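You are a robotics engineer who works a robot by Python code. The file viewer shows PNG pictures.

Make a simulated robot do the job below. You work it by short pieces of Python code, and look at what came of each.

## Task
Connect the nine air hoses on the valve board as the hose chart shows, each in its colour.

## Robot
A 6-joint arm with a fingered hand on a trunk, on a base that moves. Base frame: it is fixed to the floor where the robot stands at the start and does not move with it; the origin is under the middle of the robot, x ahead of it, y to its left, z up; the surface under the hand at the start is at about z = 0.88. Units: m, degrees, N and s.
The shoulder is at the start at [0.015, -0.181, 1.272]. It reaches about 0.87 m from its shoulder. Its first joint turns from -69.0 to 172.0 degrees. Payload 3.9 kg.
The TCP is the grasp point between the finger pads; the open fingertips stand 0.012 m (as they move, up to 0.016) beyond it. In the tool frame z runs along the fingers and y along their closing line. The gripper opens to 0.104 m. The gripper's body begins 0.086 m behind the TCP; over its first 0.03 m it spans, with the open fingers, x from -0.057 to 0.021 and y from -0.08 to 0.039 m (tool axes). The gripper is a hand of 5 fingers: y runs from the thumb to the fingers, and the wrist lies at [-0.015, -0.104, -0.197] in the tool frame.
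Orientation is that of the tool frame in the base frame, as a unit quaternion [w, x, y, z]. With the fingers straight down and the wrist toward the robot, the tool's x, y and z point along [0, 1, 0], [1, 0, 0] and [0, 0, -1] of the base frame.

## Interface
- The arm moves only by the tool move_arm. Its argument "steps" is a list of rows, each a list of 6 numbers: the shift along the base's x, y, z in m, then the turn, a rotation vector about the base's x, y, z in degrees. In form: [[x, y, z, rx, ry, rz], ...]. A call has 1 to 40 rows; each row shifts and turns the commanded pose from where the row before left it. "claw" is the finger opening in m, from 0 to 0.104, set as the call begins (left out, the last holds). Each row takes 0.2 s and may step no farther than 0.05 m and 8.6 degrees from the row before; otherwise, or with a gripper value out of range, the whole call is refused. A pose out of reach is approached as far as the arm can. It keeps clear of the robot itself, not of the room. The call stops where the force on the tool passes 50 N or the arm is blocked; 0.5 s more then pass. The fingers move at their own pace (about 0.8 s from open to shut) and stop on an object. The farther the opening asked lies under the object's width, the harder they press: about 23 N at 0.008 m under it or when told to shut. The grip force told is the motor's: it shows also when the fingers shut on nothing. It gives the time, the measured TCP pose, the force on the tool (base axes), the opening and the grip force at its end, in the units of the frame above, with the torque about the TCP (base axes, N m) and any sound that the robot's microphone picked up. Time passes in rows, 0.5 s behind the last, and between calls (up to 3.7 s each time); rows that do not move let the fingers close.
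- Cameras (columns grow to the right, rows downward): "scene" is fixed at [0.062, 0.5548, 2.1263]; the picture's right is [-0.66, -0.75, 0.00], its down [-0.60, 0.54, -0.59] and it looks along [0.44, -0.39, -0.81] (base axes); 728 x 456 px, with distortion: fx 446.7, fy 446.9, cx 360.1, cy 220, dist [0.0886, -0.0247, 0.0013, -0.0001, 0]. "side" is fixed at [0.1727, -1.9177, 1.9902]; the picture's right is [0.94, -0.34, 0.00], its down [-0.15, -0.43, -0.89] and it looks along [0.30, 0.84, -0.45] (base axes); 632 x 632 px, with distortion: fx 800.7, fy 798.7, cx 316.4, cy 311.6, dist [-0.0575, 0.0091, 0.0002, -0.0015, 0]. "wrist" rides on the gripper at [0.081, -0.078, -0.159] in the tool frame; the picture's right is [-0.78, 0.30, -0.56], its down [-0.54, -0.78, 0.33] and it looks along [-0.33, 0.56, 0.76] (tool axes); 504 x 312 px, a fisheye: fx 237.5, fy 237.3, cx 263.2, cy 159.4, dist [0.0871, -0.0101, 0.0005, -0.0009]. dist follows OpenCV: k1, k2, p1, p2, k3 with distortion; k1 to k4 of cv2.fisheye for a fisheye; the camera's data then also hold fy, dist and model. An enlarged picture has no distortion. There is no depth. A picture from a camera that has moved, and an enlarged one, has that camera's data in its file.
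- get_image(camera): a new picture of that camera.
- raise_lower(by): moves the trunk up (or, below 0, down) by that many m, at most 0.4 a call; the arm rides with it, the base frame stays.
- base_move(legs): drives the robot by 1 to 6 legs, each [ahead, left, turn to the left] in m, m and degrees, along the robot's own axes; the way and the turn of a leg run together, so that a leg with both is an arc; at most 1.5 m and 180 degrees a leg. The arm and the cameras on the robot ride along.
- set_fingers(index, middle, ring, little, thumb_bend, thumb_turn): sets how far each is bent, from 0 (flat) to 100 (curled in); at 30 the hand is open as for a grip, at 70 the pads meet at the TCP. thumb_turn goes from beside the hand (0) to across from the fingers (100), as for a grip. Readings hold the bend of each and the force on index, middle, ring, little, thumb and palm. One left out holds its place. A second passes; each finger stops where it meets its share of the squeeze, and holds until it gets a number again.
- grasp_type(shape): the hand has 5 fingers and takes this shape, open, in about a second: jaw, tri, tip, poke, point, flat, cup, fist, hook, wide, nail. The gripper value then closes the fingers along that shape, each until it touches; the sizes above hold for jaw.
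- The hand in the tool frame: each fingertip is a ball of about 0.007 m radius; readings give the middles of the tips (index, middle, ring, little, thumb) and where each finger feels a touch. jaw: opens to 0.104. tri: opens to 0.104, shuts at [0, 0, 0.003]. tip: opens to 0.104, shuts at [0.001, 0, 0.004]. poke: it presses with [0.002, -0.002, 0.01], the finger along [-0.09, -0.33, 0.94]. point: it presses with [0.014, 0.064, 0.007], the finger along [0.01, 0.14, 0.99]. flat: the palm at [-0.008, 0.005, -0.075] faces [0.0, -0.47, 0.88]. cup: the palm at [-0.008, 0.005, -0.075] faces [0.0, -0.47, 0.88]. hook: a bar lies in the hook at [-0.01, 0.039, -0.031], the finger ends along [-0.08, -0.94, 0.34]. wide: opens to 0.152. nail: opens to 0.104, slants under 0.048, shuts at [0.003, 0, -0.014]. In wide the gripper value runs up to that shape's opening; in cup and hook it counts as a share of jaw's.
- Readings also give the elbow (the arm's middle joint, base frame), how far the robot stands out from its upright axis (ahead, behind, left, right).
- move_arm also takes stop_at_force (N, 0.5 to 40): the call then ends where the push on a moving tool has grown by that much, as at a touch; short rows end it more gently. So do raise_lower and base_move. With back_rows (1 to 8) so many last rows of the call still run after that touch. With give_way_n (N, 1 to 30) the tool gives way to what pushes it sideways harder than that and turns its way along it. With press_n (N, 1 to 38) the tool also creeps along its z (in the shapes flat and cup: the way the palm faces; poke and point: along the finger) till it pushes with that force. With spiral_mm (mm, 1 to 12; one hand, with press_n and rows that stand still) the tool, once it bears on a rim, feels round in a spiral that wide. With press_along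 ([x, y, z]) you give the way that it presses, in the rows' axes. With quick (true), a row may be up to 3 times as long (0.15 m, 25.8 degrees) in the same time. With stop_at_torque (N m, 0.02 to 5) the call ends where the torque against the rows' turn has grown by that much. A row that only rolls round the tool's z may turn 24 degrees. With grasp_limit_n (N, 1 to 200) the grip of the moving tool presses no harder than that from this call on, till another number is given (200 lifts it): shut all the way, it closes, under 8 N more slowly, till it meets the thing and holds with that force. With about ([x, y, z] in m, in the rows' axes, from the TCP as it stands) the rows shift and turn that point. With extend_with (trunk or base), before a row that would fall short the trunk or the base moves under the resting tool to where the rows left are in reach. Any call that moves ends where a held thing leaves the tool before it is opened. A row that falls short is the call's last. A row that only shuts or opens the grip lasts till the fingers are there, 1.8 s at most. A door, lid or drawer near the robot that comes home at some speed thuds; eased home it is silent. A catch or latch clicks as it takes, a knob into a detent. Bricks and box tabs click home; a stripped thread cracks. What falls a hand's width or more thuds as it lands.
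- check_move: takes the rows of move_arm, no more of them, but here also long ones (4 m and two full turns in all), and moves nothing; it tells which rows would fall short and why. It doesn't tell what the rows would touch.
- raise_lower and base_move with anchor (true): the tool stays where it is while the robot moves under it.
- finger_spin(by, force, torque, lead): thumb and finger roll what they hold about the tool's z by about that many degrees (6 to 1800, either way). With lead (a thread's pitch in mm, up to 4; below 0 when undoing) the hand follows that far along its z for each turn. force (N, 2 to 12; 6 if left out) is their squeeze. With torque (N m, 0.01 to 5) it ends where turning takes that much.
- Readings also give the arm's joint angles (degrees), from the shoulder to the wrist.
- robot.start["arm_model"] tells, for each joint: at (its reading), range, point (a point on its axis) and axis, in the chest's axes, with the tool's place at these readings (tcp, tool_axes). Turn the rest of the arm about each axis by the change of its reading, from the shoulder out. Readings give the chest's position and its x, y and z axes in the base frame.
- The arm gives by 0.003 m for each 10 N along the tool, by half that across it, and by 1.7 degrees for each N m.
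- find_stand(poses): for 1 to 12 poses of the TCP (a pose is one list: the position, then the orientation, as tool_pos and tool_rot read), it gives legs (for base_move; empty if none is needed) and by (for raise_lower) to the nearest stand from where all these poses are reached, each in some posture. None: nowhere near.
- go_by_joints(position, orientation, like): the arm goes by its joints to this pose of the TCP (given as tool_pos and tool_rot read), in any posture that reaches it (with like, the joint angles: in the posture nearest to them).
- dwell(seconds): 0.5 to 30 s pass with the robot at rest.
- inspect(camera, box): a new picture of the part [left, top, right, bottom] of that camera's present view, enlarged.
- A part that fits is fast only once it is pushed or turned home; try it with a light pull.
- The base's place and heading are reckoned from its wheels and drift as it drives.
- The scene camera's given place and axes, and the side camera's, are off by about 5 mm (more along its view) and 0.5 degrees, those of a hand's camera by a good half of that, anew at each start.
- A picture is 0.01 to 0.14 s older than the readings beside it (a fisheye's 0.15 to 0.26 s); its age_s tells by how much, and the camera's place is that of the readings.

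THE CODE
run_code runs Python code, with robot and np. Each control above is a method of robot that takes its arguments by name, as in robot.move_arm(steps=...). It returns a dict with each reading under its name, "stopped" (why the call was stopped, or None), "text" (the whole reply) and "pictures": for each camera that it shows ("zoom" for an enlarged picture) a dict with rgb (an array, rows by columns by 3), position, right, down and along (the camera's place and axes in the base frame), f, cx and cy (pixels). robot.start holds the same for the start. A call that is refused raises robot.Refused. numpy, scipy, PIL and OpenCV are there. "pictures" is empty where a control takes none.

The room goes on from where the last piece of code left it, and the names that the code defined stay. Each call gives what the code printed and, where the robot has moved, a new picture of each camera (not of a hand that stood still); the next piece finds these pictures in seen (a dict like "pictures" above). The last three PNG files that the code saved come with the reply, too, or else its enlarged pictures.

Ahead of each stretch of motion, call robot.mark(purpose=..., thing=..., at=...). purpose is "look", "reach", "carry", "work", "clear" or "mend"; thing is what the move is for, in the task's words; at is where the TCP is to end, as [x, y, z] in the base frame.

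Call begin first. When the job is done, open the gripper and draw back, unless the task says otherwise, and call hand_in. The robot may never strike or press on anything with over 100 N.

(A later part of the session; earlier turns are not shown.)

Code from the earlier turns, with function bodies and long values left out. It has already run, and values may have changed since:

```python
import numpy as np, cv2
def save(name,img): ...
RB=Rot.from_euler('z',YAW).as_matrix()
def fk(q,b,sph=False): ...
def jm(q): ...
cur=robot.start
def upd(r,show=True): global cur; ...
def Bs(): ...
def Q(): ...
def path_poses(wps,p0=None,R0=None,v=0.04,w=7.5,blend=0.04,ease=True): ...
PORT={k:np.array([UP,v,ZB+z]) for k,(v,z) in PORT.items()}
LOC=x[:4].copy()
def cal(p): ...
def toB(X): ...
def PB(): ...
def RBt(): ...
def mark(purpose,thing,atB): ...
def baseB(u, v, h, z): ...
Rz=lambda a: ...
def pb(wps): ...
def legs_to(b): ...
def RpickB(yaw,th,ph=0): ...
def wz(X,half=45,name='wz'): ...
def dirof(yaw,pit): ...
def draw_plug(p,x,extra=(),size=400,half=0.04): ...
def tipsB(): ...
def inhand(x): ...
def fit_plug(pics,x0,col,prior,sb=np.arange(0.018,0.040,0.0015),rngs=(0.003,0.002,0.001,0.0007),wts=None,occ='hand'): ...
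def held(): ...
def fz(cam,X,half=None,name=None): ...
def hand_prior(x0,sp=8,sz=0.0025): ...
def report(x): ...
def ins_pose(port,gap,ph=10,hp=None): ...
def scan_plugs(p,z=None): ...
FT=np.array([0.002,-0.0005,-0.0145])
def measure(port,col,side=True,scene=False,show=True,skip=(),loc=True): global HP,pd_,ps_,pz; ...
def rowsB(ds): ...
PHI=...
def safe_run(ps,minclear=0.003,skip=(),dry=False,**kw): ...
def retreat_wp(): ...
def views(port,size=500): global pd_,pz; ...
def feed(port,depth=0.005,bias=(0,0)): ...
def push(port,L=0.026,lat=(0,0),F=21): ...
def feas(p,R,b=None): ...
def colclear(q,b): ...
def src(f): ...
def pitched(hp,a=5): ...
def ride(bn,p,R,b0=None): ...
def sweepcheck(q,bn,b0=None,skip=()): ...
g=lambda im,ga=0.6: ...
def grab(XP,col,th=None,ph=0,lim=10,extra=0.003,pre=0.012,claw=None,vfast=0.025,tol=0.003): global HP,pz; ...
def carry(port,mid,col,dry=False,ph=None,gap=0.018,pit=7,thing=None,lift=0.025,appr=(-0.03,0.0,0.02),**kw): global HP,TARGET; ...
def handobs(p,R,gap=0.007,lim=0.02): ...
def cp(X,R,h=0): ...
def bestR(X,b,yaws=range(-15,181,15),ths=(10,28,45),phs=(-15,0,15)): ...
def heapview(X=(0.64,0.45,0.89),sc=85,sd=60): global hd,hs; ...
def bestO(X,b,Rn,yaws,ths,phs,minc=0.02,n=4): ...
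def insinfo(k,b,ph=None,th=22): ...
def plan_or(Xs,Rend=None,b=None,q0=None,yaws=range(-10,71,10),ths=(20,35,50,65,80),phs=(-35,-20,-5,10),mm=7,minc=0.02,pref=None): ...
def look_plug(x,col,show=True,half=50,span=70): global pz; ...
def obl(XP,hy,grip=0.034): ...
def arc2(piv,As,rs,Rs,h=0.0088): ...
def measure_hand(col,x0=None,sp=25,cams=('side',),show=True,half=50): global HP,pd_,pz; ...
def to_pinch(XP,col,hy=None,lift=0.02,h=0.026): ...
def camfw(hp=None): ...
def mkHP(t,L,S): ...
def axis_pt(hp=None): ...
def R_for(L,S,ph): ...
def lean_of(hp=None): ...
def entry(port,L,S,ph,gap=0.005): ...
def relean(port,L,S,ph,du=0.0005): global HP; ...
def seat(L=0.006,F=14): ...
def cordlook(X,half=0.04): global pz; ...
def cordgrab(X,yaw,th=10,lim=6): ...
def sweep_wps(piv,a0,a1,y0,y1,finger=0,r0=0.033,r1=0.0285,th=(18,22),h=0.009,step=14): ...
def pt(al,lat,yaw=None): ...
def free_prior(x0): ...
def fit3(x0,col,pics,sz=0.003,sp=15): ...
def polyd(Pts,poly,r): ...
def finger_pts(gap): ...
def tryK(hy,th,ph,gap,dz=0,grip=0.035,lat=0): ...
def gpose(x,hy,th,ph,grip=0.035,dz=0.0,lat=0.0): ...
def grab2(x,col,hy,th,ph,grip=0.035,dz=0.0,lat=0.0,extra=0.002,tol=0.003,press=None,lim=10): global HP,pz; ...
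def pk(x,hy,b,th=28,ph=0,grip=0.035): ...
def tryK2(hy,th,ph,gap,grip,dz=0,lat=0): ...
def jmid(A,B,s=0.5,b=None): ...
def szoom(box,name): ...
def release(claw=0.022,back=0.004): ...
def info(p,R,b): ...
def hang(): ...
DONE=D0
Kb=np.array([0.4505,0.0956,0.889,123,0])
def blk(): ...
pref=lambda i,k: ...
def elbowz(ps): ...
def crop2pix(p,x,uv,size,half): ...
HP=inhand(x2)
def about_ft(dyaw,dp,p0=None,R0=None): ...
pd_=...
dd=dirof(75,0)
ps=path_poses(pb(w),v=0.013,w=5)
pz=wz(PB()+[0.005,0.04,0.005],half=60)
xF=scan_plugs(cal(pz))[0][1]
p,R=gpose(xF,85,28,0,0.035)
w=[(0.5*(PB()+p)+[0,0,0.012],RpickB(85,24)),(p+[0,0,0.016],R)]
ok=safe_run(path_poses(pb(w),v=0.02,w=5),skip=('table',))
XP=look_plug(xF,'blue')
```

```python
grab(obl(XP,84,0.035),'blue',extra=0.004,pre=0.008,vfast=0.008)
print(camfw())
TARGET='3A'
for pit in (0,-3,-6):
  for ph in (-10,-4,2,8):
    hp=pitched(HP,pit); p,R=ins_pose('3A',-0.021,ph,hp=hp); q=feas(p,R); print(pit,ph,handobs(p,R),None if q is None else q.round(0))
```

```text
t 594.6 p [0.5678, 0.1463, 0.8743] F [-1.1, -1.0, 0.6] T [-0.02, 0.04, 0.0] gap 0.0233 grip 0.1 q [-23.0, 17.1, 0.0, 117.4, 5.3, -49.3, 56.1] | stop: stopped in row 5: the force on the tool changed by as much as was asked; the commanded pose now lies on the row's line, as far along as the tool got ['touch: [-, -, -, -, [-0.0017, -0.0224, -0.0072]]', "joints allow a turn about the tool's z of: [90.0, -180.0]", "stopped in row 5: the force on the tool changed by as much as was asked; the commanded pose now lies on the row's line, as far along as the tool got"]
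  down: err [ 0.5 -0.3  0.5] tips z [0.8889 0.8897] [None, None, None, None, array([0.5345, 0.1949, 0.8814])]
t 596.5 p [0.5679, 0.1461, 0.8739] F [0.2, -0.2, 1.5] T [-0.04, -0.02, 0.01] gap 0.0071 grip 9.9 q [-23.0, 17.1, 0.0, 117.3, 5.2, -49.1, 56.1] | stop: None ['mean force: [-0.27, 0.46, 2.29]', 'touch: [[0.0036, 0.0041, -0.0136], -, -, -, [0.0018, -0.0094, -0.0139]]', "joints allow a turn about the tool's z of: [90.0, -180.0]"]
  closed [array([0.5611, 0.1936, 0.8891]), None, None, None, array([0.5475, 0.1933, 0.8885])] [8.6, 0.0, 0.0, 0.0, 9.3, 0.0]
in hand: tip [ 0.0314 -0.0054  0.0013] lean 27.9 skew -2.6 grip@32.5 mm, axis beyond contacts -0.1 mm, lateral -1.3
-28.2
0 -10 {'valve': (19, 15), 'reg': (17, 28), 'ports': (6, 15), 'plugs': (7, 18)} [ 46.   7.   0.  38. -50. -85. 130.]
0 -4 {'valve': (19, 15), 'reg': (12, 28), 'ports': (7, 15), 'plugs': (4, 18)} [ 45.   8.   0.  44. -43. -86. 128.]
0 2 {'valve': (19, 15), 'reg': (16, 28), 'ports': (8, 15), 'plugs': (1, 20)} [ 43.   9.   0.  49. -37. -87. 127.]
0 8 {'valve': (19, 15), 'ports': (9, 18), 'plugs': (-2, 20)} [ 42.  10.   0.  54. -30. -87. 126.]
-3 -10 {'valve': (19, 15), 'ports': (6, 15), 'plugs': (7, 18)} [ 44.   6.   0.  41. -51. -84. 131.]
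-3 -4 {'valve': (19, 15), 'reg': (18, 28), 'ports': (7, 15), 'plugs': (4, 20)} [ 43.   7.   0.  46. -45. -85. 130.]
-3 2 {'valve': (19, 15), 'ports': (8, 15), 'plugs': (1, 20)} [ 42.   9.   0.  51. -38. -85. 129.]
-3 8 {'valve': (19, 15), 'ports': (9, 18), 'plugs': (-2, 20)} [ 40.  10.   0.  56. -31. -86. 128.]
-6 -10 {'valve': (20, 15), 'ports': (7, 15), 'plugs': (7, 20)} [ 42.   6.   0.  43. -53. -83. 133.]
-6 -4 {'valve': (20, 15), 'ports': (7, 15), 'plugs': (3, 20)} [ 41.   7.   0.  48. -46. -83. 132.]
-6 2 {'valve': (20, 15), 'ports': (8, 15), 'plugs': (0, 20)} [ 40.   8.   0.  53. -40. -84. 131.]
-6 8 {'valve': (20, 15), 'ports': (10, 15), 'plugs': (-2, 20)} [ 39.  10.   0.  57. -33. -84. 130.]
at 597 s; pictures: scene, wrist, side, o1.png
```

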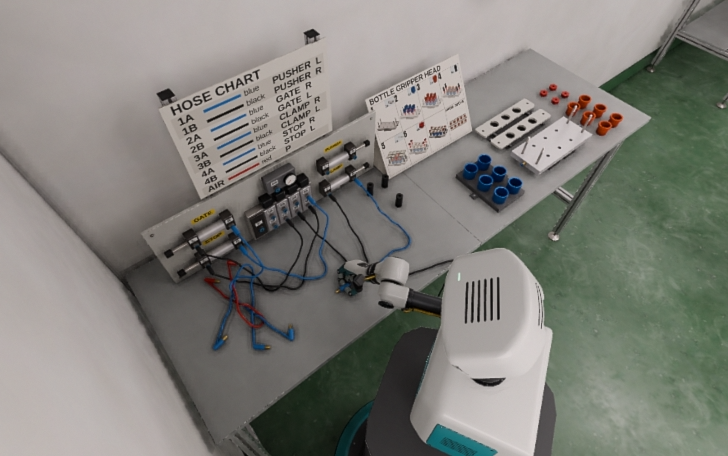

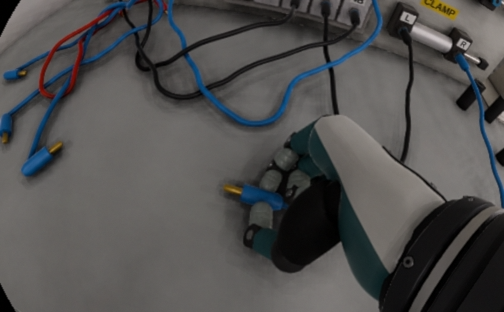

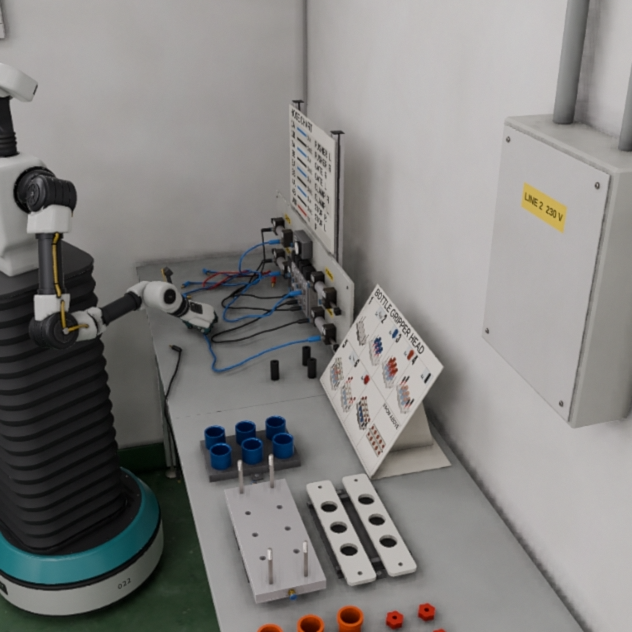

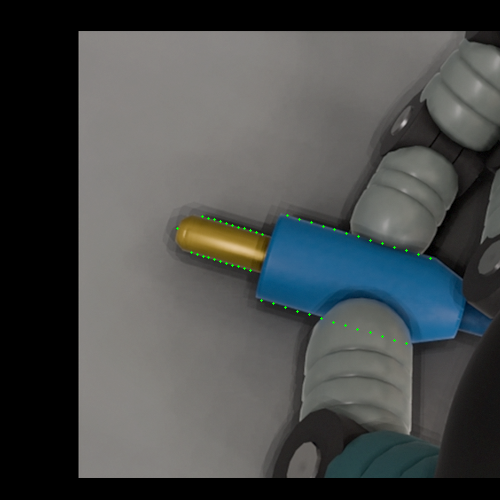

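```python
for pit in (3,6,9):
  for ph in (-16,-12,-8,2):
    hp=pitched(HP,pit); p,R=ins_pose('3A',-0.019,ph,hp=hp); q=feas(p,R); print(pit,round(np.degrees(np.arctan2(hp[1][2],hp[1][0]))),ph,handobs(p,R),None if q is None else q.round(0))
PHI['3A']=-10
pe,Re=ins_pose('3A',0.05,-10,hp=pitched(HP,4))
mid=[(np.array([0.60,0.15,0.93]),RpickB(55,26,-2)),(np.array([0.67,0.15,0.985]),RpickB(22,25,-7))]
carry('3A',mid,'blue',pit=4,gap=0.02,appr=(-0.03,-0.003,0.008),lift=0.015,dry=True)
```

```text
3 25 -16 {'ports': (7, 15), 'plugs': (10, 18)} [ 50.   6.   0.  29. -55. -86. 131.]
3 25 -12 {'reg': (17, 28), 'ports': (7, 15), 'plugs': (8, 18)} [ 49.   6.   0.  34. -50. -87. 129.]
3 25 -8 {'reg': (10, 28), 'ports': (8, 15), 'plugs': (6, 18)} [ 47.   7.   0.  38. -46. -87. 127.]
3 25 2 {'reg': (12, 28), 'ports': (9, 15), 'plugs': (2, 18)} [ 45.   9.   0.  48. -35. -88. 124.]
6 22 -16 {'board': (16, 28), 'chart': (19, 28), 'ports': (7, 15), 'plugs': (10, 18)} [ 53.   6.   0.  24. -53. -87. 130.]
6 22 -12 {'board': (16, 28), 'chart': (17, 28), 'reg': (14, 28), 'ports': (7, 15), 'plugs': (8, 18)} [ 51.   6.   0.  30. -49. -87. 128.]
6 22 -8 {'board': (16, 28), 'chart': (16, 28), 'reg': (7, 28), 'ports': (7, 15), 'plugs': (6, 18)} [ 50.   7.   0.  35. -45. -88. 126.]
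6 22 2 {'board': (19, 28), 'chart': (16, 28), 'reg': (9, 28), 'ports': (9, 15), 'plugs': (2, 18)} [ 47.   9.   0.  45. -34. -90. 123.]
9 19 -16 {'board': (7, 28), 'chart': (11, 28), 'valve': (20, 15), 'ports': (7, 15), 'plugs': (10, 18)} None
9 19 -12 {'board': (7, 28), 'chart': (8, 28), 'valve': (20, 15), 'reg': (13, 28), 'ports': (7, 15), 'plugs': (8, 18)} [ 54.   6.   0.  25. -48. -88. 127.]
9 19 -8 {'board': (7, 28), 'chart': (7, 28), 'valve': (20, 15), 'reg': (5, 28), 'ports': (7, 15), 'plugs': (6, 18)} [ 53.   7.   0.  31. -44. -89. 125.]
9 19 2 {'board': (10, 28), 'chart': (7, 28), 'valve': (20, 15), 'reg': (7, 28), 'ports': (9, 15), 'plugs': (2, 18)} [ 49.   9.   0.  41. -33. -90. 121.]
final q [ 49.   7.   0.  34. -48. -87. 128.]
  sim 15 rows ok True margin 17 maxstep 11 q [ 39.   5.   0.  53. -48. -94. 123.] {'reg': (0.038, 14, 28), 'ports': (0.044, 14, 15), 'plugs': (0.02, 14, 18)}
    (0.57,0.17,0.90) (0.61,0.14,0.94) (0.65,0.15,0.97) (0.73,0.15,0.99) (0.79,0.16,0.98)
NOT RUN True {} every row is in reach
at 597 s; pictures: scene, wrist, side
```

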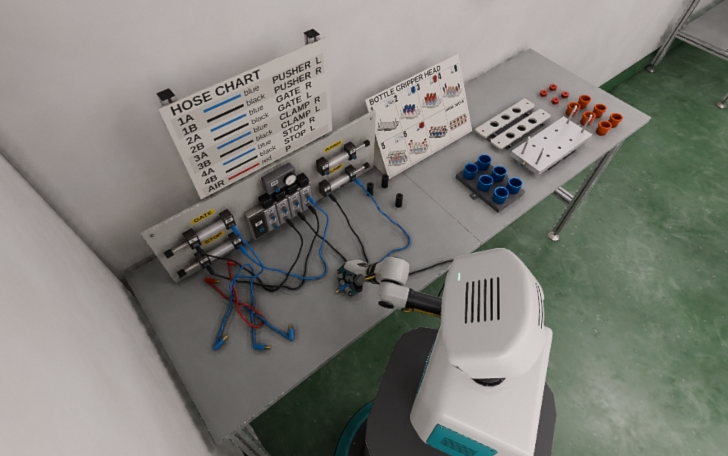

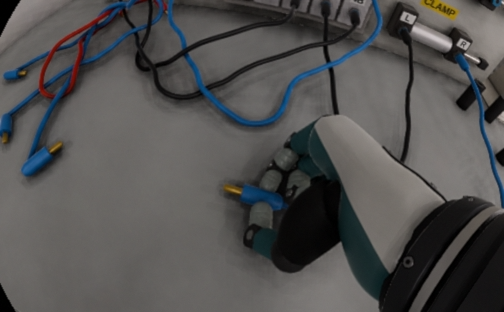

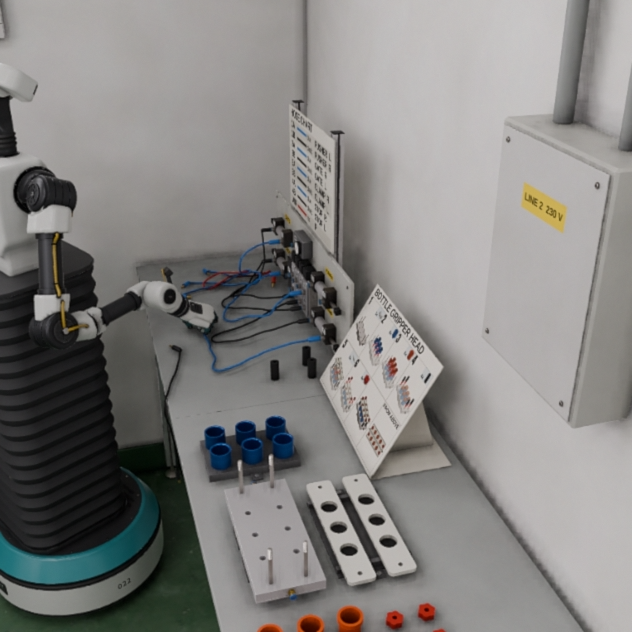

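```python
ok=carry('3A',mid,'blue',pit=4,gap=0.02,appr=(-0.03,0.003,0.008),lift=0.015)
if ok: x2=measure('3A','blue'); print(camfw())
```

```text
final q [ 49.   7.   0.  34. -48. -87. 128.]
  sim 15 rows ok True margin 17 maxstep 11 q [ 39.   5.   0.  53. -48. -94. 123.] {'reg': (0.038, 14, 28), 'ports': (0.044, 14, 15), 'plugs': (0.02, 14, 18)}
    (0.57,0.17,0.90) (0.61,0.14,0.94) (0.66,0.15,0.97) (0.73,0.16,0.99) (0.79,0.16,0.98)
t 600.6 p [0.7972, 0.0898, 0.9751] F [0.5, -1.1, -0.7] T [-0.03, -0.04, -0.01] gap 0.0058 grip 5.1 q [39.5, 4.5, 0.0, 50.6, -48.8, -93.5, 123.4] | stop: None ['touch: [[0.0042, 0.0049, -0.0129], -, -, -, [0.003, -0.0083, -0.0146]]', "joints allow a turn about the tool's z of: [50.0, -280.0]"]
loc shift [ 1. -0.  1.] -0.03 [('3A', np.float64(0.2)), ('PUSHER R', np.float64(0.4)), ('AIR', np.float64(0.1)), ('1A', np.float64(0.1)), ('1B', np.float64(0.2)), ('2A', np.float64(0.3)), ('3A', np.float64(0.1))]
tri [-0.3  2.9  4.2] 0.5
in hand: tip [ 0.0331 -0.0048 -0.0012] lean 19.0 skew -3.6 grip@32.1 mm, axis beyond contacts 2.3 mm, lateral -1.1
tip-port mm [-18.4   0.3   1.2] yaw 1.9 pitch 4.6 [45, 33]
-1.8
at 601 s; pictures: scene, wrist, side, o1.png
```

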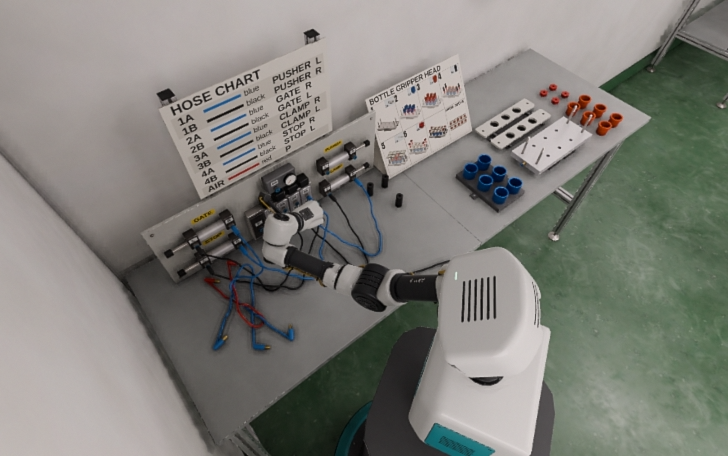

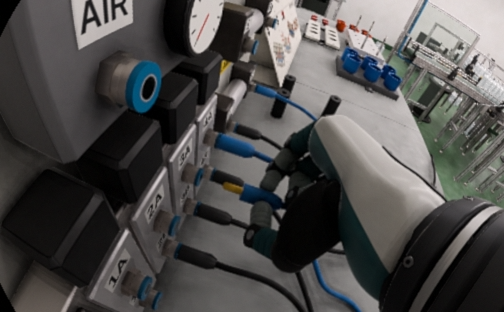

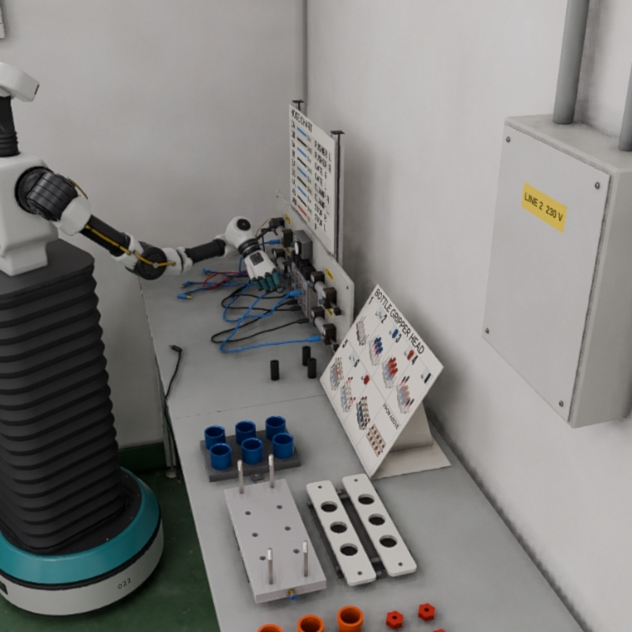

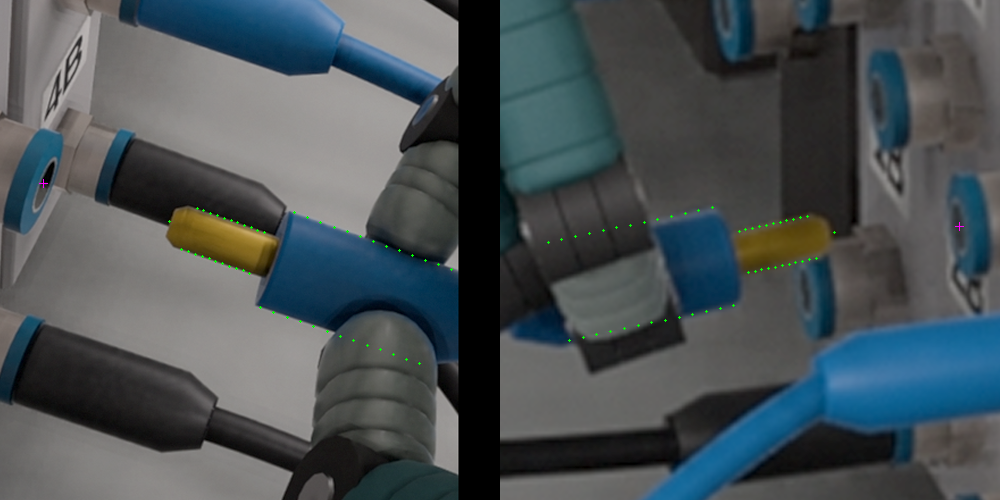

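```python
mark('work','blue hose end into port 3A',ins_pose('3A',-0.016,-10)[0])
print(handobs(R_for(21,-2.8,-11)@np.zeros(3)+PORT['3A']+[0.019,0,0]-R_for(21,-2.8,-11)@HP[0],R_for(21,-2.8,-11)))
ok=entry('3A',21,-2.8,-11,gap=0.005)
if ok: d=feed('3A',depth=0.006); views('3A')
```

```text
{'board': (13, 28), 'chart': (14, 28), 'reg': (12, 28), 'ports': (7, 15), 'plugs': (9, 18)}
  sim 5 rows ok True margin 22 maxstep 4 q [ 47.   6.   0.  39. -48. -91. 125.] {'board': (0.028, 4, 28), 'chart': (0.028, 4, 28), 'valve': (0.035, 4, 15), 'reg': (0.016, 4, 28), 'ports': (0.02, 4, 15), 'plugs': (0.009, 4, 18)}
t 601.6 p [0.8093, 0.0883, 0.9748] F [0.8, -0.4, -0.8] T [-0.03, 0.01, 0.01] gap 0.0063 grip 3.8 q [44.8, 5.0, 0.0, 41.6, -48.0, -93.0, 123.9] | stop: None ['touch: [[0.0029, 0.005, -0.0129], -, -, -, [0.0028, -0.0073, -0.0151]]', "joints allow a turn about the tool's z of: [30.0, -230.0]"]
  off [-5.4 -0.6 -0.8] [1.  1.4]
t 603.1 p [0.8184, 0.0883, 0.9751] F [-0.1, -0.7, -1.5] T [0.0, 0.01, 0.04] gap 0.0063 grip 7.0 q [46.8, 5.3, 0.0, 37.7, -47.9, -91.5, 125.0] | stop: stopped in row 4: the force on the tool changed by as much as was asked; the commanded pose now lies on the row's line, as far along as the tool got ['touch: [[0.003, 0.0054, -0.0125], -, -, -, [0.0035, -0.008, -0.0138]]', "joints allow a turn about the tool's z of: [20.0, -230.0]", "stopped in row 4: the force on the tool changed by as much as was asked; the commanded pose now lies on the row's line, as far along as the tool got"]
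  fed [ 3.7  0.2 -0.5] F [-0.  -0.7 -1.5] [7.3, 0.0, 0.1, 0.0, 7.4, 0.1]
at 603 s; pictures: scene, wrist, side, o1.png
```

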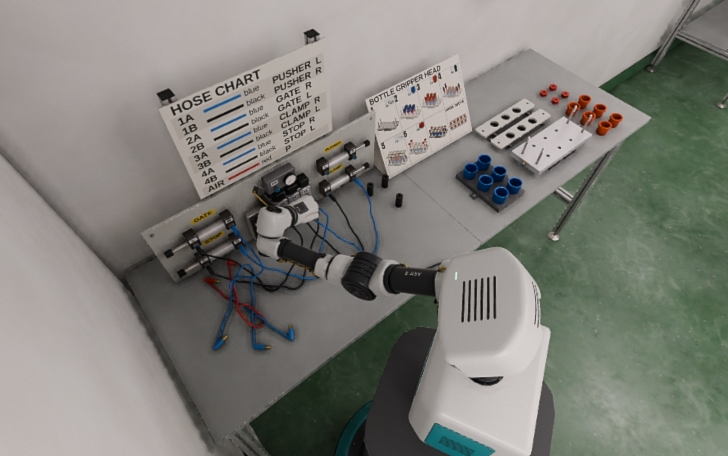

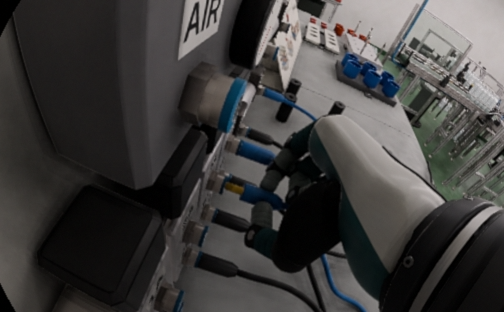

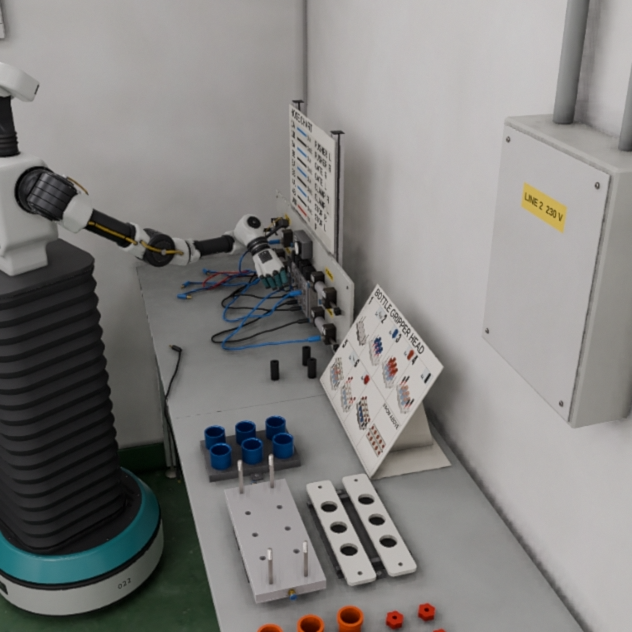

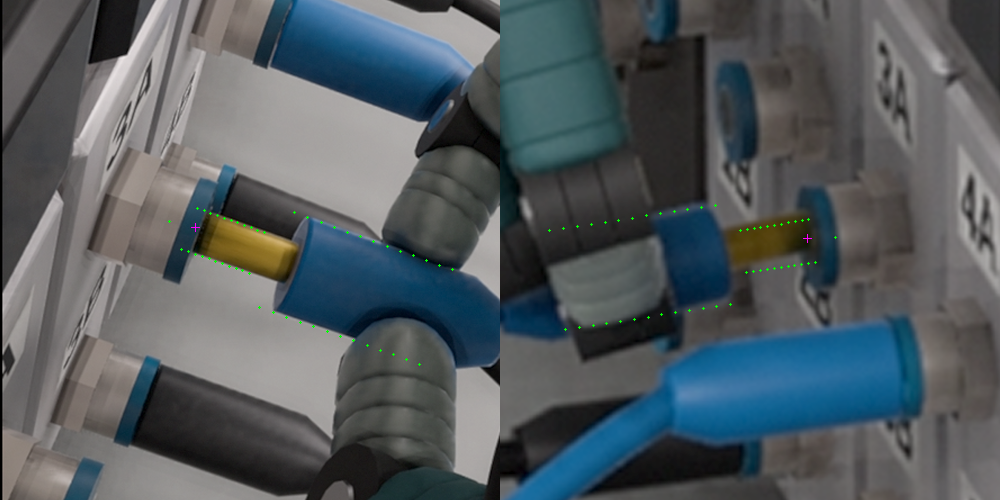

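```python
cps=[cal(pz),cal(pd_)]
x0=held(); x0[0]-=0.002
x3,n=fit_plug(cps,x0,'blue',hand_prior(x0,10),sb=[np.arange(0.018,0.040,0.0015),np.arange(0.018,0.026,0.001)],rngs=(0.002,0.001,0.0007))
report(x3); print(((x3[:3]-PORT['3A'])*1000).round(1),x3[3:].round(1),n)
save('o1.png',np.hstack([draw_plug(p_,x3,[PORT['3A']],size=700,half=0.022) for p_ in cps]))
```

```text
in hand: tip [ 0.0303 -0.0049 -0.0037] lean 15.9 skew -4.4 grip@28.8 mm, axis beyond contacts 1.7 mm, lateral -1.4
[0.1 0.8 0.8] [2.4 4.3] [40, 24]
at 603 s; pictures: o1.png
```

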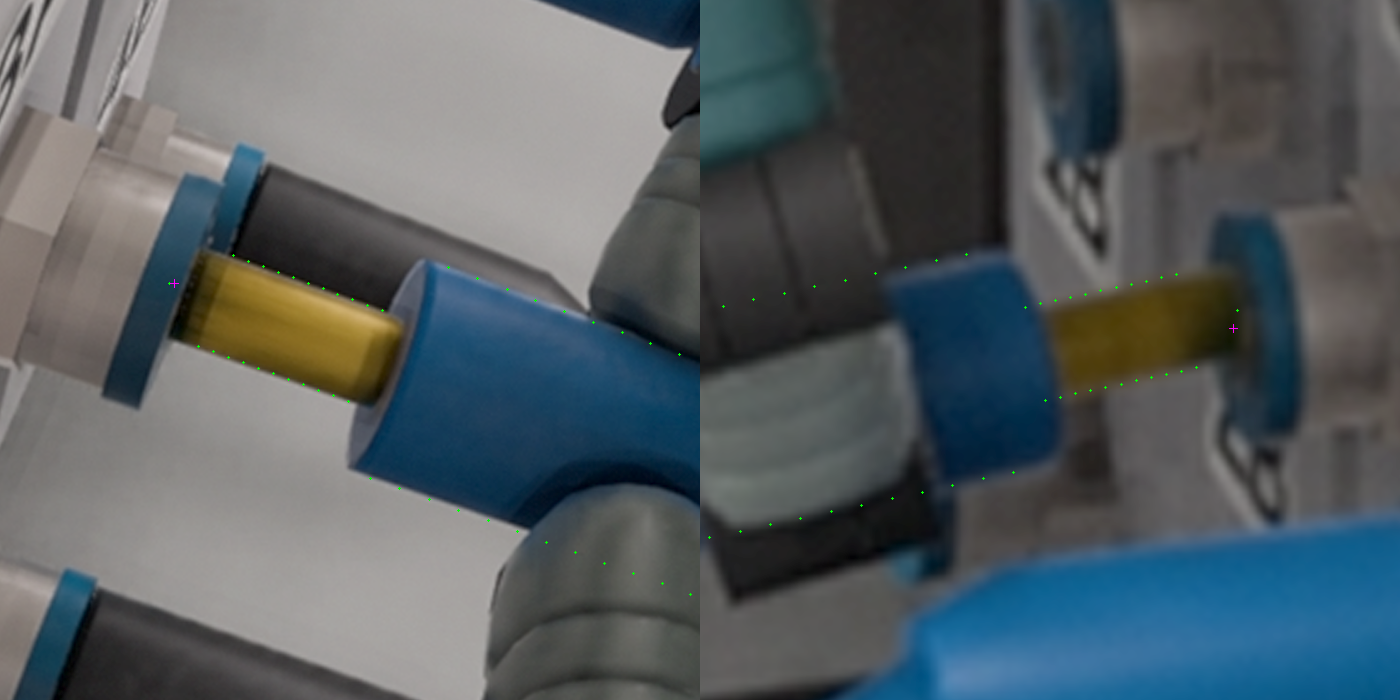

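```python
x3[0]+=0.001; HP=inhand(x3)
upd(robot.move_arm(steps=rowsB([[0.0003,-0.0007,-0.0011],[0.002,0,0],[0.002,0,0],[0.0015,0,0]]),stop_at_force=4))
print(((held()[:3]-PORT['3A'])*1000).round(1),(RB.T@cur['wrist_force']).round(1)); views('3A')
```

```text
t 607.7 p [0.8212, 0.0877, 0.9735] F [-3.6, -0.8, -0.3] T [-0.03, -0.04, -0.04] gap 0.0061 grip 10.1 q [48.2, 5.5, 0.0, 35.0, -47.9, -90.5, 125.9] | stop: None ['touch: [[0.0035, 0.005, -0.0128], -, -, -, [0.0036, -0.008, -0.0138]]', "joints allow a turn about the tool's z of: [20.0, -220.0]"]
[ 4.   0.3 -0.8] [-3.5 -1.1 -0.3]
at 608 s; pictures: scene, wrist, side, o1.png
```

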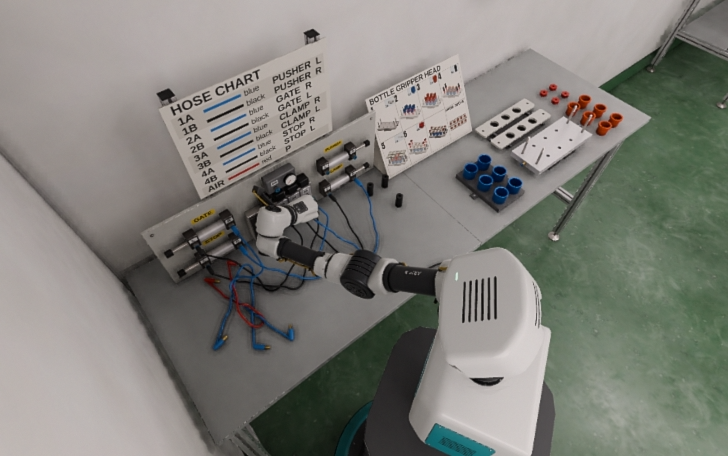

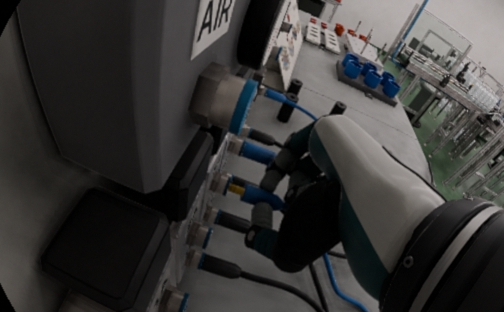

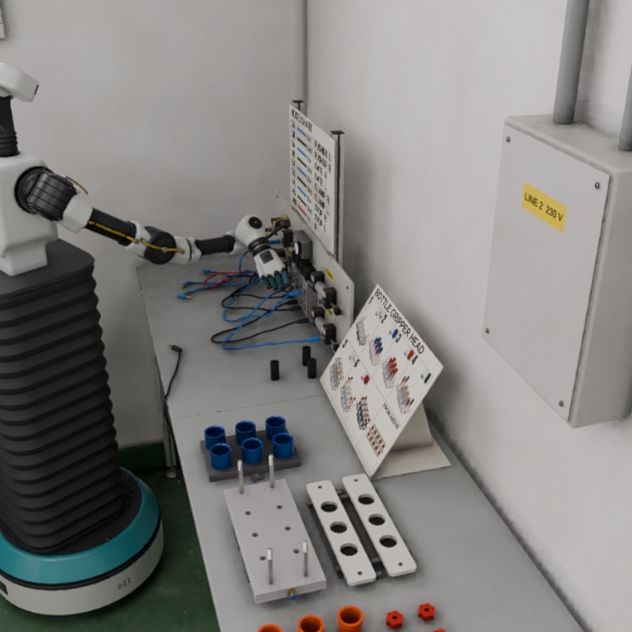

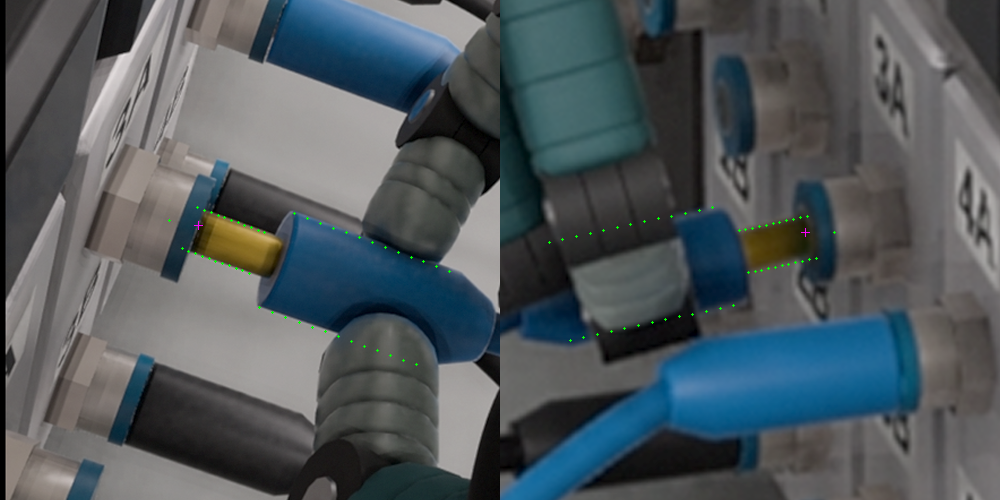

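```python
relean('3A',20.5,-2.8,-11)
print(handobs(PB()+[0.014,0,0],RBt()))
sn=push('3A',0.021,F=22); print(sn); views('3A')
```

```text
pinch off axis mm [-25.4  -0.8  -3. ]
t 608.2 p [0.8215, 0.0873, 0.9761] F [-3.8, -1.0, -1.6] T [-0.01, -0.03, 0.01] gap 0.0057 grip 10.4 q [48.4, 5.5, 0.0, 34.9, -47.9, -90.6, 125.7] | stop: None ['touch: [[0.0041, 0.0056, -0.0125], -, -, -, [0.0028, -0.0079, -0.0127]]', "joints allow a turn about the tool's z of: [20.0, -220.0]"]
pinch off axis mm [-25.   -1.2  -0.4] F [-3.7 -1.3 -1.6]
{'board': (10, 28), 'chart': (10, 28), 'valve': (18, 15), 'reg': (12, 28), 'ports': (5, 15), 'plugs': (9, 18)}
t 610.1 p [0.8349, 0.0883, 0.9765] F [-20.8, 3.5, -0.7] T [-0.03, -0.22, 0.03] gap 0.0055 grip 21.7 q [55.7, 5.9, 0.0, 20.5, -48.4, -85.5, 130.4] | stop: None ['touch: [[0.0026, 0.0056, -0.0129], -, -, -, [0.0007, -0.0079, -0.0125]]', "joints allow a turn about the tool's z of: [0.0, -200.0]", 'heard: snap']
  pushed [13.3  2.1  0.4] F [-21.    1.8  -0.7] [20.5, 0.1, 0.1, 0.0, 22.7, 0.1]
True
at 610 s; pictures: scene, wrist, side, o1.png
```

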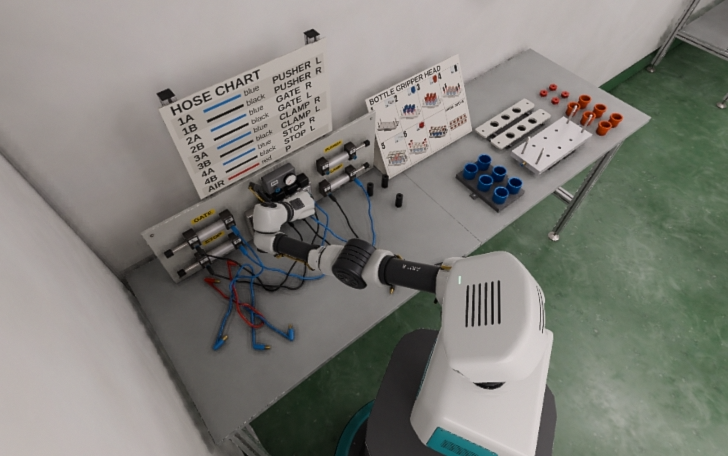

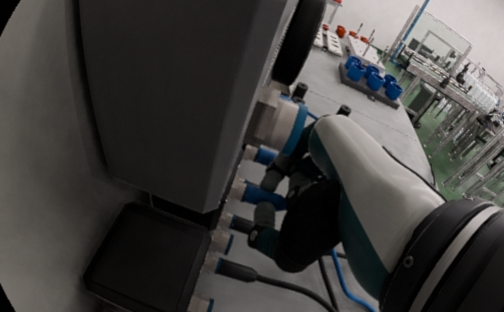

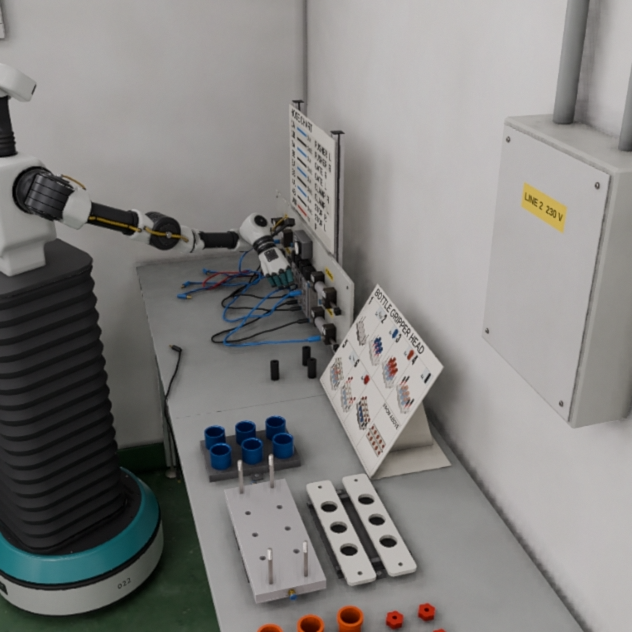

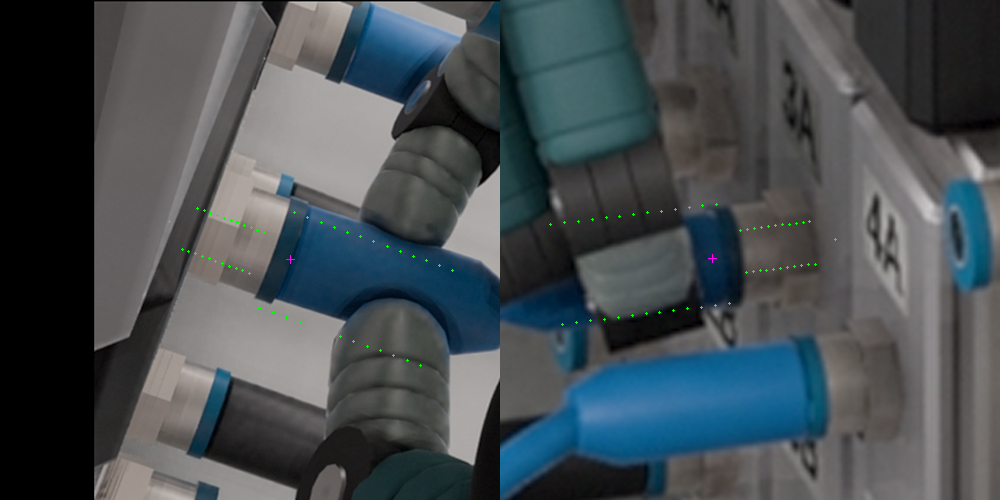

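```python
DONE.add('3A'); TARGET=None
release(0.019,back=0.007)
ok=safe_run(path_poses(pb(retreat_wp()),v=0.015,w=6),skip=('plugs',))
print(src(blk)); print(blk()); print(Kb)
```

```text
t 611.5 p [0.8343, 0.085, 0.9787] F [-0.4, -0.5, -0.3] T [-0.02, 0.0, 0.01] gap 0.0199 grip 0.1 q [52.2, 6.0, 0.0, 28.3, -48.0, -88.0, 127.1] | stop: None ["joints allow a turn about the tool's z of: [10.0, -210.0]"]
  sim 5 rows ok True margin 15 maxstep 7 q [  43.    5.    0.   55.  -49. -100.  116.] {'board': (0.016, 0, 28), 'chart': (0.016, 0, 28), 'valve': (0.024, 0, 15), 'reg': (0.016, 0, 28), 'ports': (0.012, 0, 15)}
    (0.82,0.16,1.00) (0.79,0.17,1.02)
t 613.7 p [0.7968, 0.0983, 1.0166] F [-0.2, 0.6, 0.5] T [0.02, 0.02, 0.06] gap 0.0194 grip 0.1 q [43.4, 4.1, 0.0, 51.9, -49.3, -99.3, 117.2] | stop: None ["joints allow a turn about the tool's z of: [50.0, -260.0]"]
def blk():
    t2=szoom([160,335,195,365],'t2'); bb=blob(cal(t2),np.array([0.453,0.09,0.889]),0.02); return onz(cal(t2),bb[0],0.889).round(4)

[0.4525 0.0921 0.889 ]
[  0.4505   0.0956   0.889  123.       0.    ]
at 614 s; pictures: scene, wrist, side, 1047_zoom.png
```

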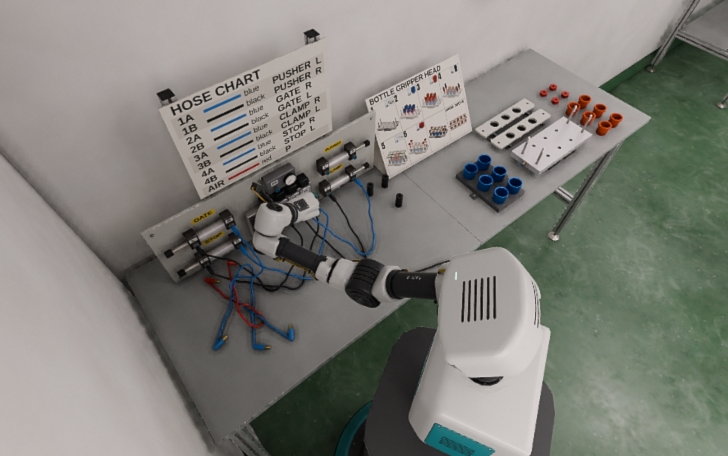

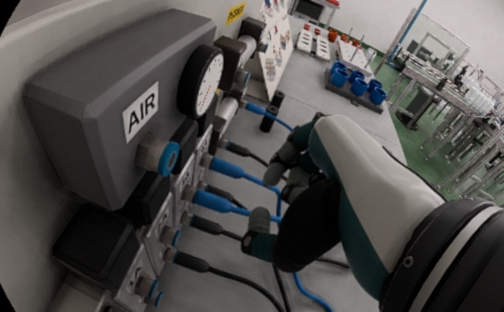

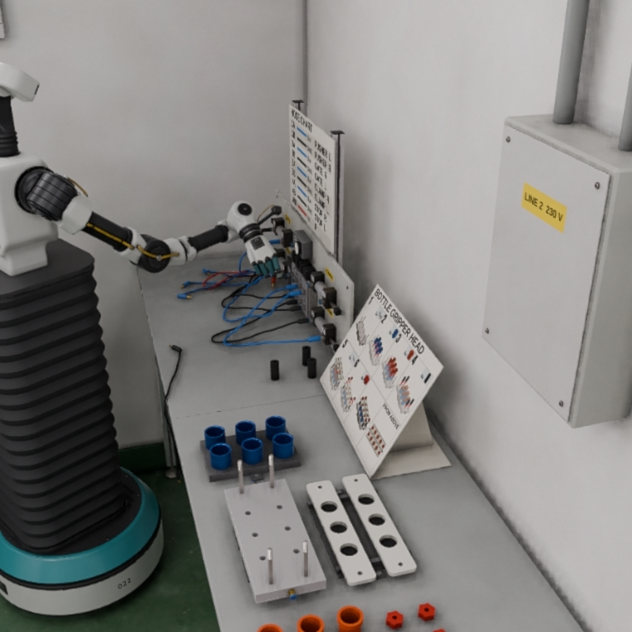

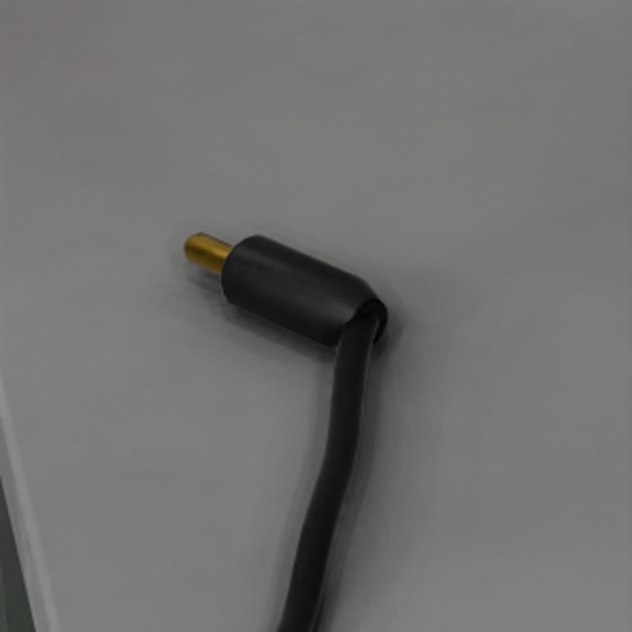

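```python
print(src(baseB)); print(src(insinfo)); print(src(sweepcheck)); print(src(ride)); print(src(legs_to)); print(PHI)
HPn=mkHP([0.033,-0.004,-0.001],20,-3)
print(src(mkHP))
for port in ('PUSHER R','1B'):
  TARGET=port
  for ph in (-16,-8,0,8,16,24):
    p,R=ins_pose(port,-0.019,ph,hp=HPn); print(port,ph,handobs(p,R))
TARGET=None
```

```text
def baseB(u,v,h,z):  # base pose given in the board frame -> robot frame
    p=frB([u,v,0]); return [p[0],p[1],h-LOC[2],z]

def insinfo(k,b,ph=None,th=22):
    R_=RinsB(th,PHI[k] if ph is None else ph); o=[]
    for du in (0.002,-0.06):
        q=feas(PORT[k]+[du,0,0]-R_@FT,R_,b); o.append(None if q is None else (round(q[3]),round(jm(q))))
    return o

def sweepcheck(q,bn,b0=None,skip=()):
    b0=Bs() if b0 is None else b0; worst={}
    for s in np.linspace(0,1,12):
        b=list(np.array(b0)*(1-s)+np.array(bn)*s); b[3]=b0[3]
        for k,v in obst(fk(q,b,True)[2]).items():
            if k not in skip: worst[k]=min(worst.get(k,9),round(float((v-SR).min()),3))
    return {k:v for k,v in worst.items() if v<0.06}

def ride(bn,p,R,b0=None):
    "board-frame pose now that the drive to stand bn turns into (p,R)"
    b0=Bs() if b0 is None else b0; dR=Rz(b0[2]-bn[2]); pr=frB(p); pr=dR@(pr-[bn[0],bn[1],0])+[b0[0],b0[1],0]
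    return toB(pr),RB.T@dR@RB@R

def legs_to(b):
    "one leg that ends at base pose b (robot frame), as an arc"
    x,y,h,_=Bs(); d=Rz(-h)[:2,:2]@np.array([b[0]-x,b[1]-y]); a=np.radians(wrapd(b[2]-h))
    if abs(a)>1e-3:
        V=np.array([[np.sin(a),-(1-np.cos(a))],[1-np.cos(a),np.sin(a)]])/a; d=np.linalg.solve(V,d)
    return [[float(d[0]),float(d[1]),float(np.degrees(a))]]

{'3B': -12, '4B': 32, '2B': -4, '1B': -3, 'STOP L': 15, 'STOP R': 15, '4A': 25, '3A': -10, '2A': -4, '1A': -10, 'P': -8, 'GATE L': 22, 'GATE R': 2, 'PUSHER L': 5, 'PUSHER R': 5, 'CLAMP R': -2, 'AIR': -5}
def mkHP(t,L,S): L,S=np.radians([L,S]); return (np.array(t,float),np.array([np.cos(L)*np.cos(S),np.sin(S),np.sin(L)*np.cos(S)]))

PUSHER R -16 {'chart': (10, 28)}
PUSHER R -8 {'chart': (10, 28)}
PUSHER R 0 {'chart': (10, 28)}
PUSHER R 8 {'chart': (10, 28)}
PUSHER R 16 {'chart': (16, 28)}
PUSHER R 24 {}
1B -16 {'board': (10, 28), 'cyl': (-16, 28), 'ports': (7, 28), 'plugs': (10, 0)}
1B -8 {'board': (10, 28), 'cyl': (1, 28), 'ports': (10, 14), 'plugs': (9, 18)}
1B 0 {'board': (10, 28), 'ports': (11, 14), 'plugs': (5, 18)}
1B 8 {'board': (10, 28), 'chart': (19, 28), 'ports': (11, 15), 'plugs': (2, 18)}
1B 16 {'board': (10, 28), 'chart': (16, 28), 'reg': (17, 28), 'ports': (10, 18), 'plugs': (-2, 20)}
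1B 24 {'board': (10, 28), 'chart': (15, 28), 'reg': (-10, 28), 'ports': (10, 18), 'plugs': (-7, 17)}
at 614 s; pictures: none, as the robot has not moved
```

```python
def ins2(port,b,ph,hp=None):
    o=[]
    for gap in (-0.021,0.04):
        q=feas(*ins_pose(port,gap,ph,hp=HPn if hp is None else hp),b); o.append(None if q is None else (round(q[3]),round(jm(q))))
    return o
print(toB(np.array([Bs()[0],Bs()[1],0])).round(3),Bs()[2]+LOC[2],Bs()[3])
for (u,v) in ((0.102,0.263),(0.10,0.20),(0.07,0.25),(0.10,0.32),(0.07,0.20)):
  for h in (12,20,25):
    b=baseB(u,v,h,1.346)
    print((u,v,h),'pick',[pk(Kb,hy,b) for hy in (108,123)],'PR',[ins2('PUSHER R',b,ph) for ph in (0,16)],'1B',ins2('1B',b,0))
```

```text
[0.098 0.264 0.003] 29.191230284396596 1.3459
(0.102, 0.263, 12) pick [(25, 132, 119), (30, 169, 114)] PR [[(35, 33), (64, 23)], [(38, 33), (68, 18)]] 1B [None, None]
(0.102, 0.263, 20) pick [(20, 140, 120), (25, 177, 117)] PR [[(49, 29), (74, 17)], [(52, 26), (78, 14)]] 1B [None, (25, 13)]
(0.102, 0.263, 25) pick [(10, 206, 102), None] PR [[(56, 25), (79, 14)], [(60, 23), (84, 13)]] 1B [None, (36, 17)]
(0.1, 0.2, 12) pick [(23, 80, 121), (27, 99, 117)] PR [[(34, 30), (63, 21)], [(41, 30), (68, 16)]] 1B [None, None]
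(0.1, 0.2, 20) pick [(20, 88, 124), (23, 127, 121)] PR [[(49, 26), (73, 15)], [(54, 23), (78, 11)]] 1B [None, None]
(0.1, 0.2, 25) pick [(20, 95, 124), (22, 130, 122)] PR [[(56, 22), (78, 12)], [(61, 19), (84, 9)]] 1B [None, None]
(0.07, 0.25, 12) pick [(29, 132, 115), (34, 140, 110)] PR [[None, (51, 28)], [None, (55, 24)]] 1B [None, None]
(0.07, 0.25, 20) pick [(26, 146, 118), (31, 188, 113)] PR [[(29, 27), (62, 22)], [(32, 30), (66, 19)]] 1B [None, None]
(0.07, 0.25, 25) pick [(19, 156, 117), (22, 192, 115)] PR [[(40, 33), (68, 19)], [(43, 30), (73, 16)]] 1B [None, None]
(0.1, 0.32, 12) pick [(30, 182, 114), (36, 218, 108)] PR [[(28, 26), (61, 27)], [(25, 23), (63, 23)]] 1B [None, (22, 10)]
(0.1, 0.32, 20) pick [None, (13, 270, 104)] PR [[(44, 34), (71, 21)], [(44, 31), (73, 19)]] 1B [None, (39, 17)]
(0.1, 0.32, 25) pick [None, None] PR [[(52, 30), (77, 19)], [(53, 28), (80, 20)]] 1B [None, (47, 22)]
(0.07, 0.2, 12) pick [(27, 75, 117), (32, 91, 112)] PR [[None, (51, 26)], [None, (57, 22)]] 1B [None, None]
(0.07, 0.2, 20) pick [(24, 110, 120), (28, 150, 116)] PR [[(31, 29), (62, 20)], [(37, 31), (67, 16)]] 1B [None, None]
(0.07, 0.2, 25) pick [(23, 113, 121), (26, 152, 118)] PR [[(41, 30), (68, 17)], [(46, 27), (74, 13)]] 1B [None, None]
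at 614 s; pictures: none, as the robot has not moved
```

```python
bn=baseB(0.098,0.264,18,1.346); print(legs_to(bn),sweepcheck(Q(),bn), tipsB().round(3))
R_,p_=fk(Q(),bn); print(toB(p_).round(3))
p,R=gpose(Kb,120,28,0,0.035); hov=(p+[0,0,0.028],R)
q0=Q(); q1=feas(*hov,bn); print(q0.round(0),q1.round(0))
for s in np.linspace(0,1,9):
    q=q0*(1-s)+q1*s; R_,p_=fk(q,bn); print(round(s,2),toB(p_).round(3),toB(p_+R_@FT)[2].round(3),round(colclear(q,bn)*1000),round(jm(q)))
```

```text
[[-0.00031953578748988176, -0.00037601793146559376, -11.191230284396596]] {'board': 0.055, 'chart': 0.05, 'reg': 0.036, 'ports': 0.053, 'plugs': 0.032} [[0.788 0.155 1.036]
 [0.766 0.182 1.058]
 [0.747 0.186 1.06 ]
 [0.736 0.188 1.062]
 [0.788 0.19  1.031]]
[0.757 0.04  1.011]
[ 43.   4.   0.  52. -49. -99. 117.] [-43. -10.   0.  52.  69. -67. -19.]
0.0 [ 0.62  -0.055  1.441] 1.456 405 16
0.12 [ 0.623 -0.007  1.355] 1.37 403 20
0.25 [0.612 0.036 1.279] 1.293 396 24
0.38 [0.596 0.072 1.211] 1.225 385 22
0.5 [0.578 0.098 1.15 ] 1.163 371 20
0.62 [0.56  0.113 1.091] 1.103 332 18
0.75 [0.539 0.114 1.03 ] 1.042 288 17
0.88 [0.51  0.1   0.966] 0.979 251 15
1.0 [0.467 0.071 0.903] 0.917 223 13
at 614 s; pictures: none, as the robot has not moved
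```

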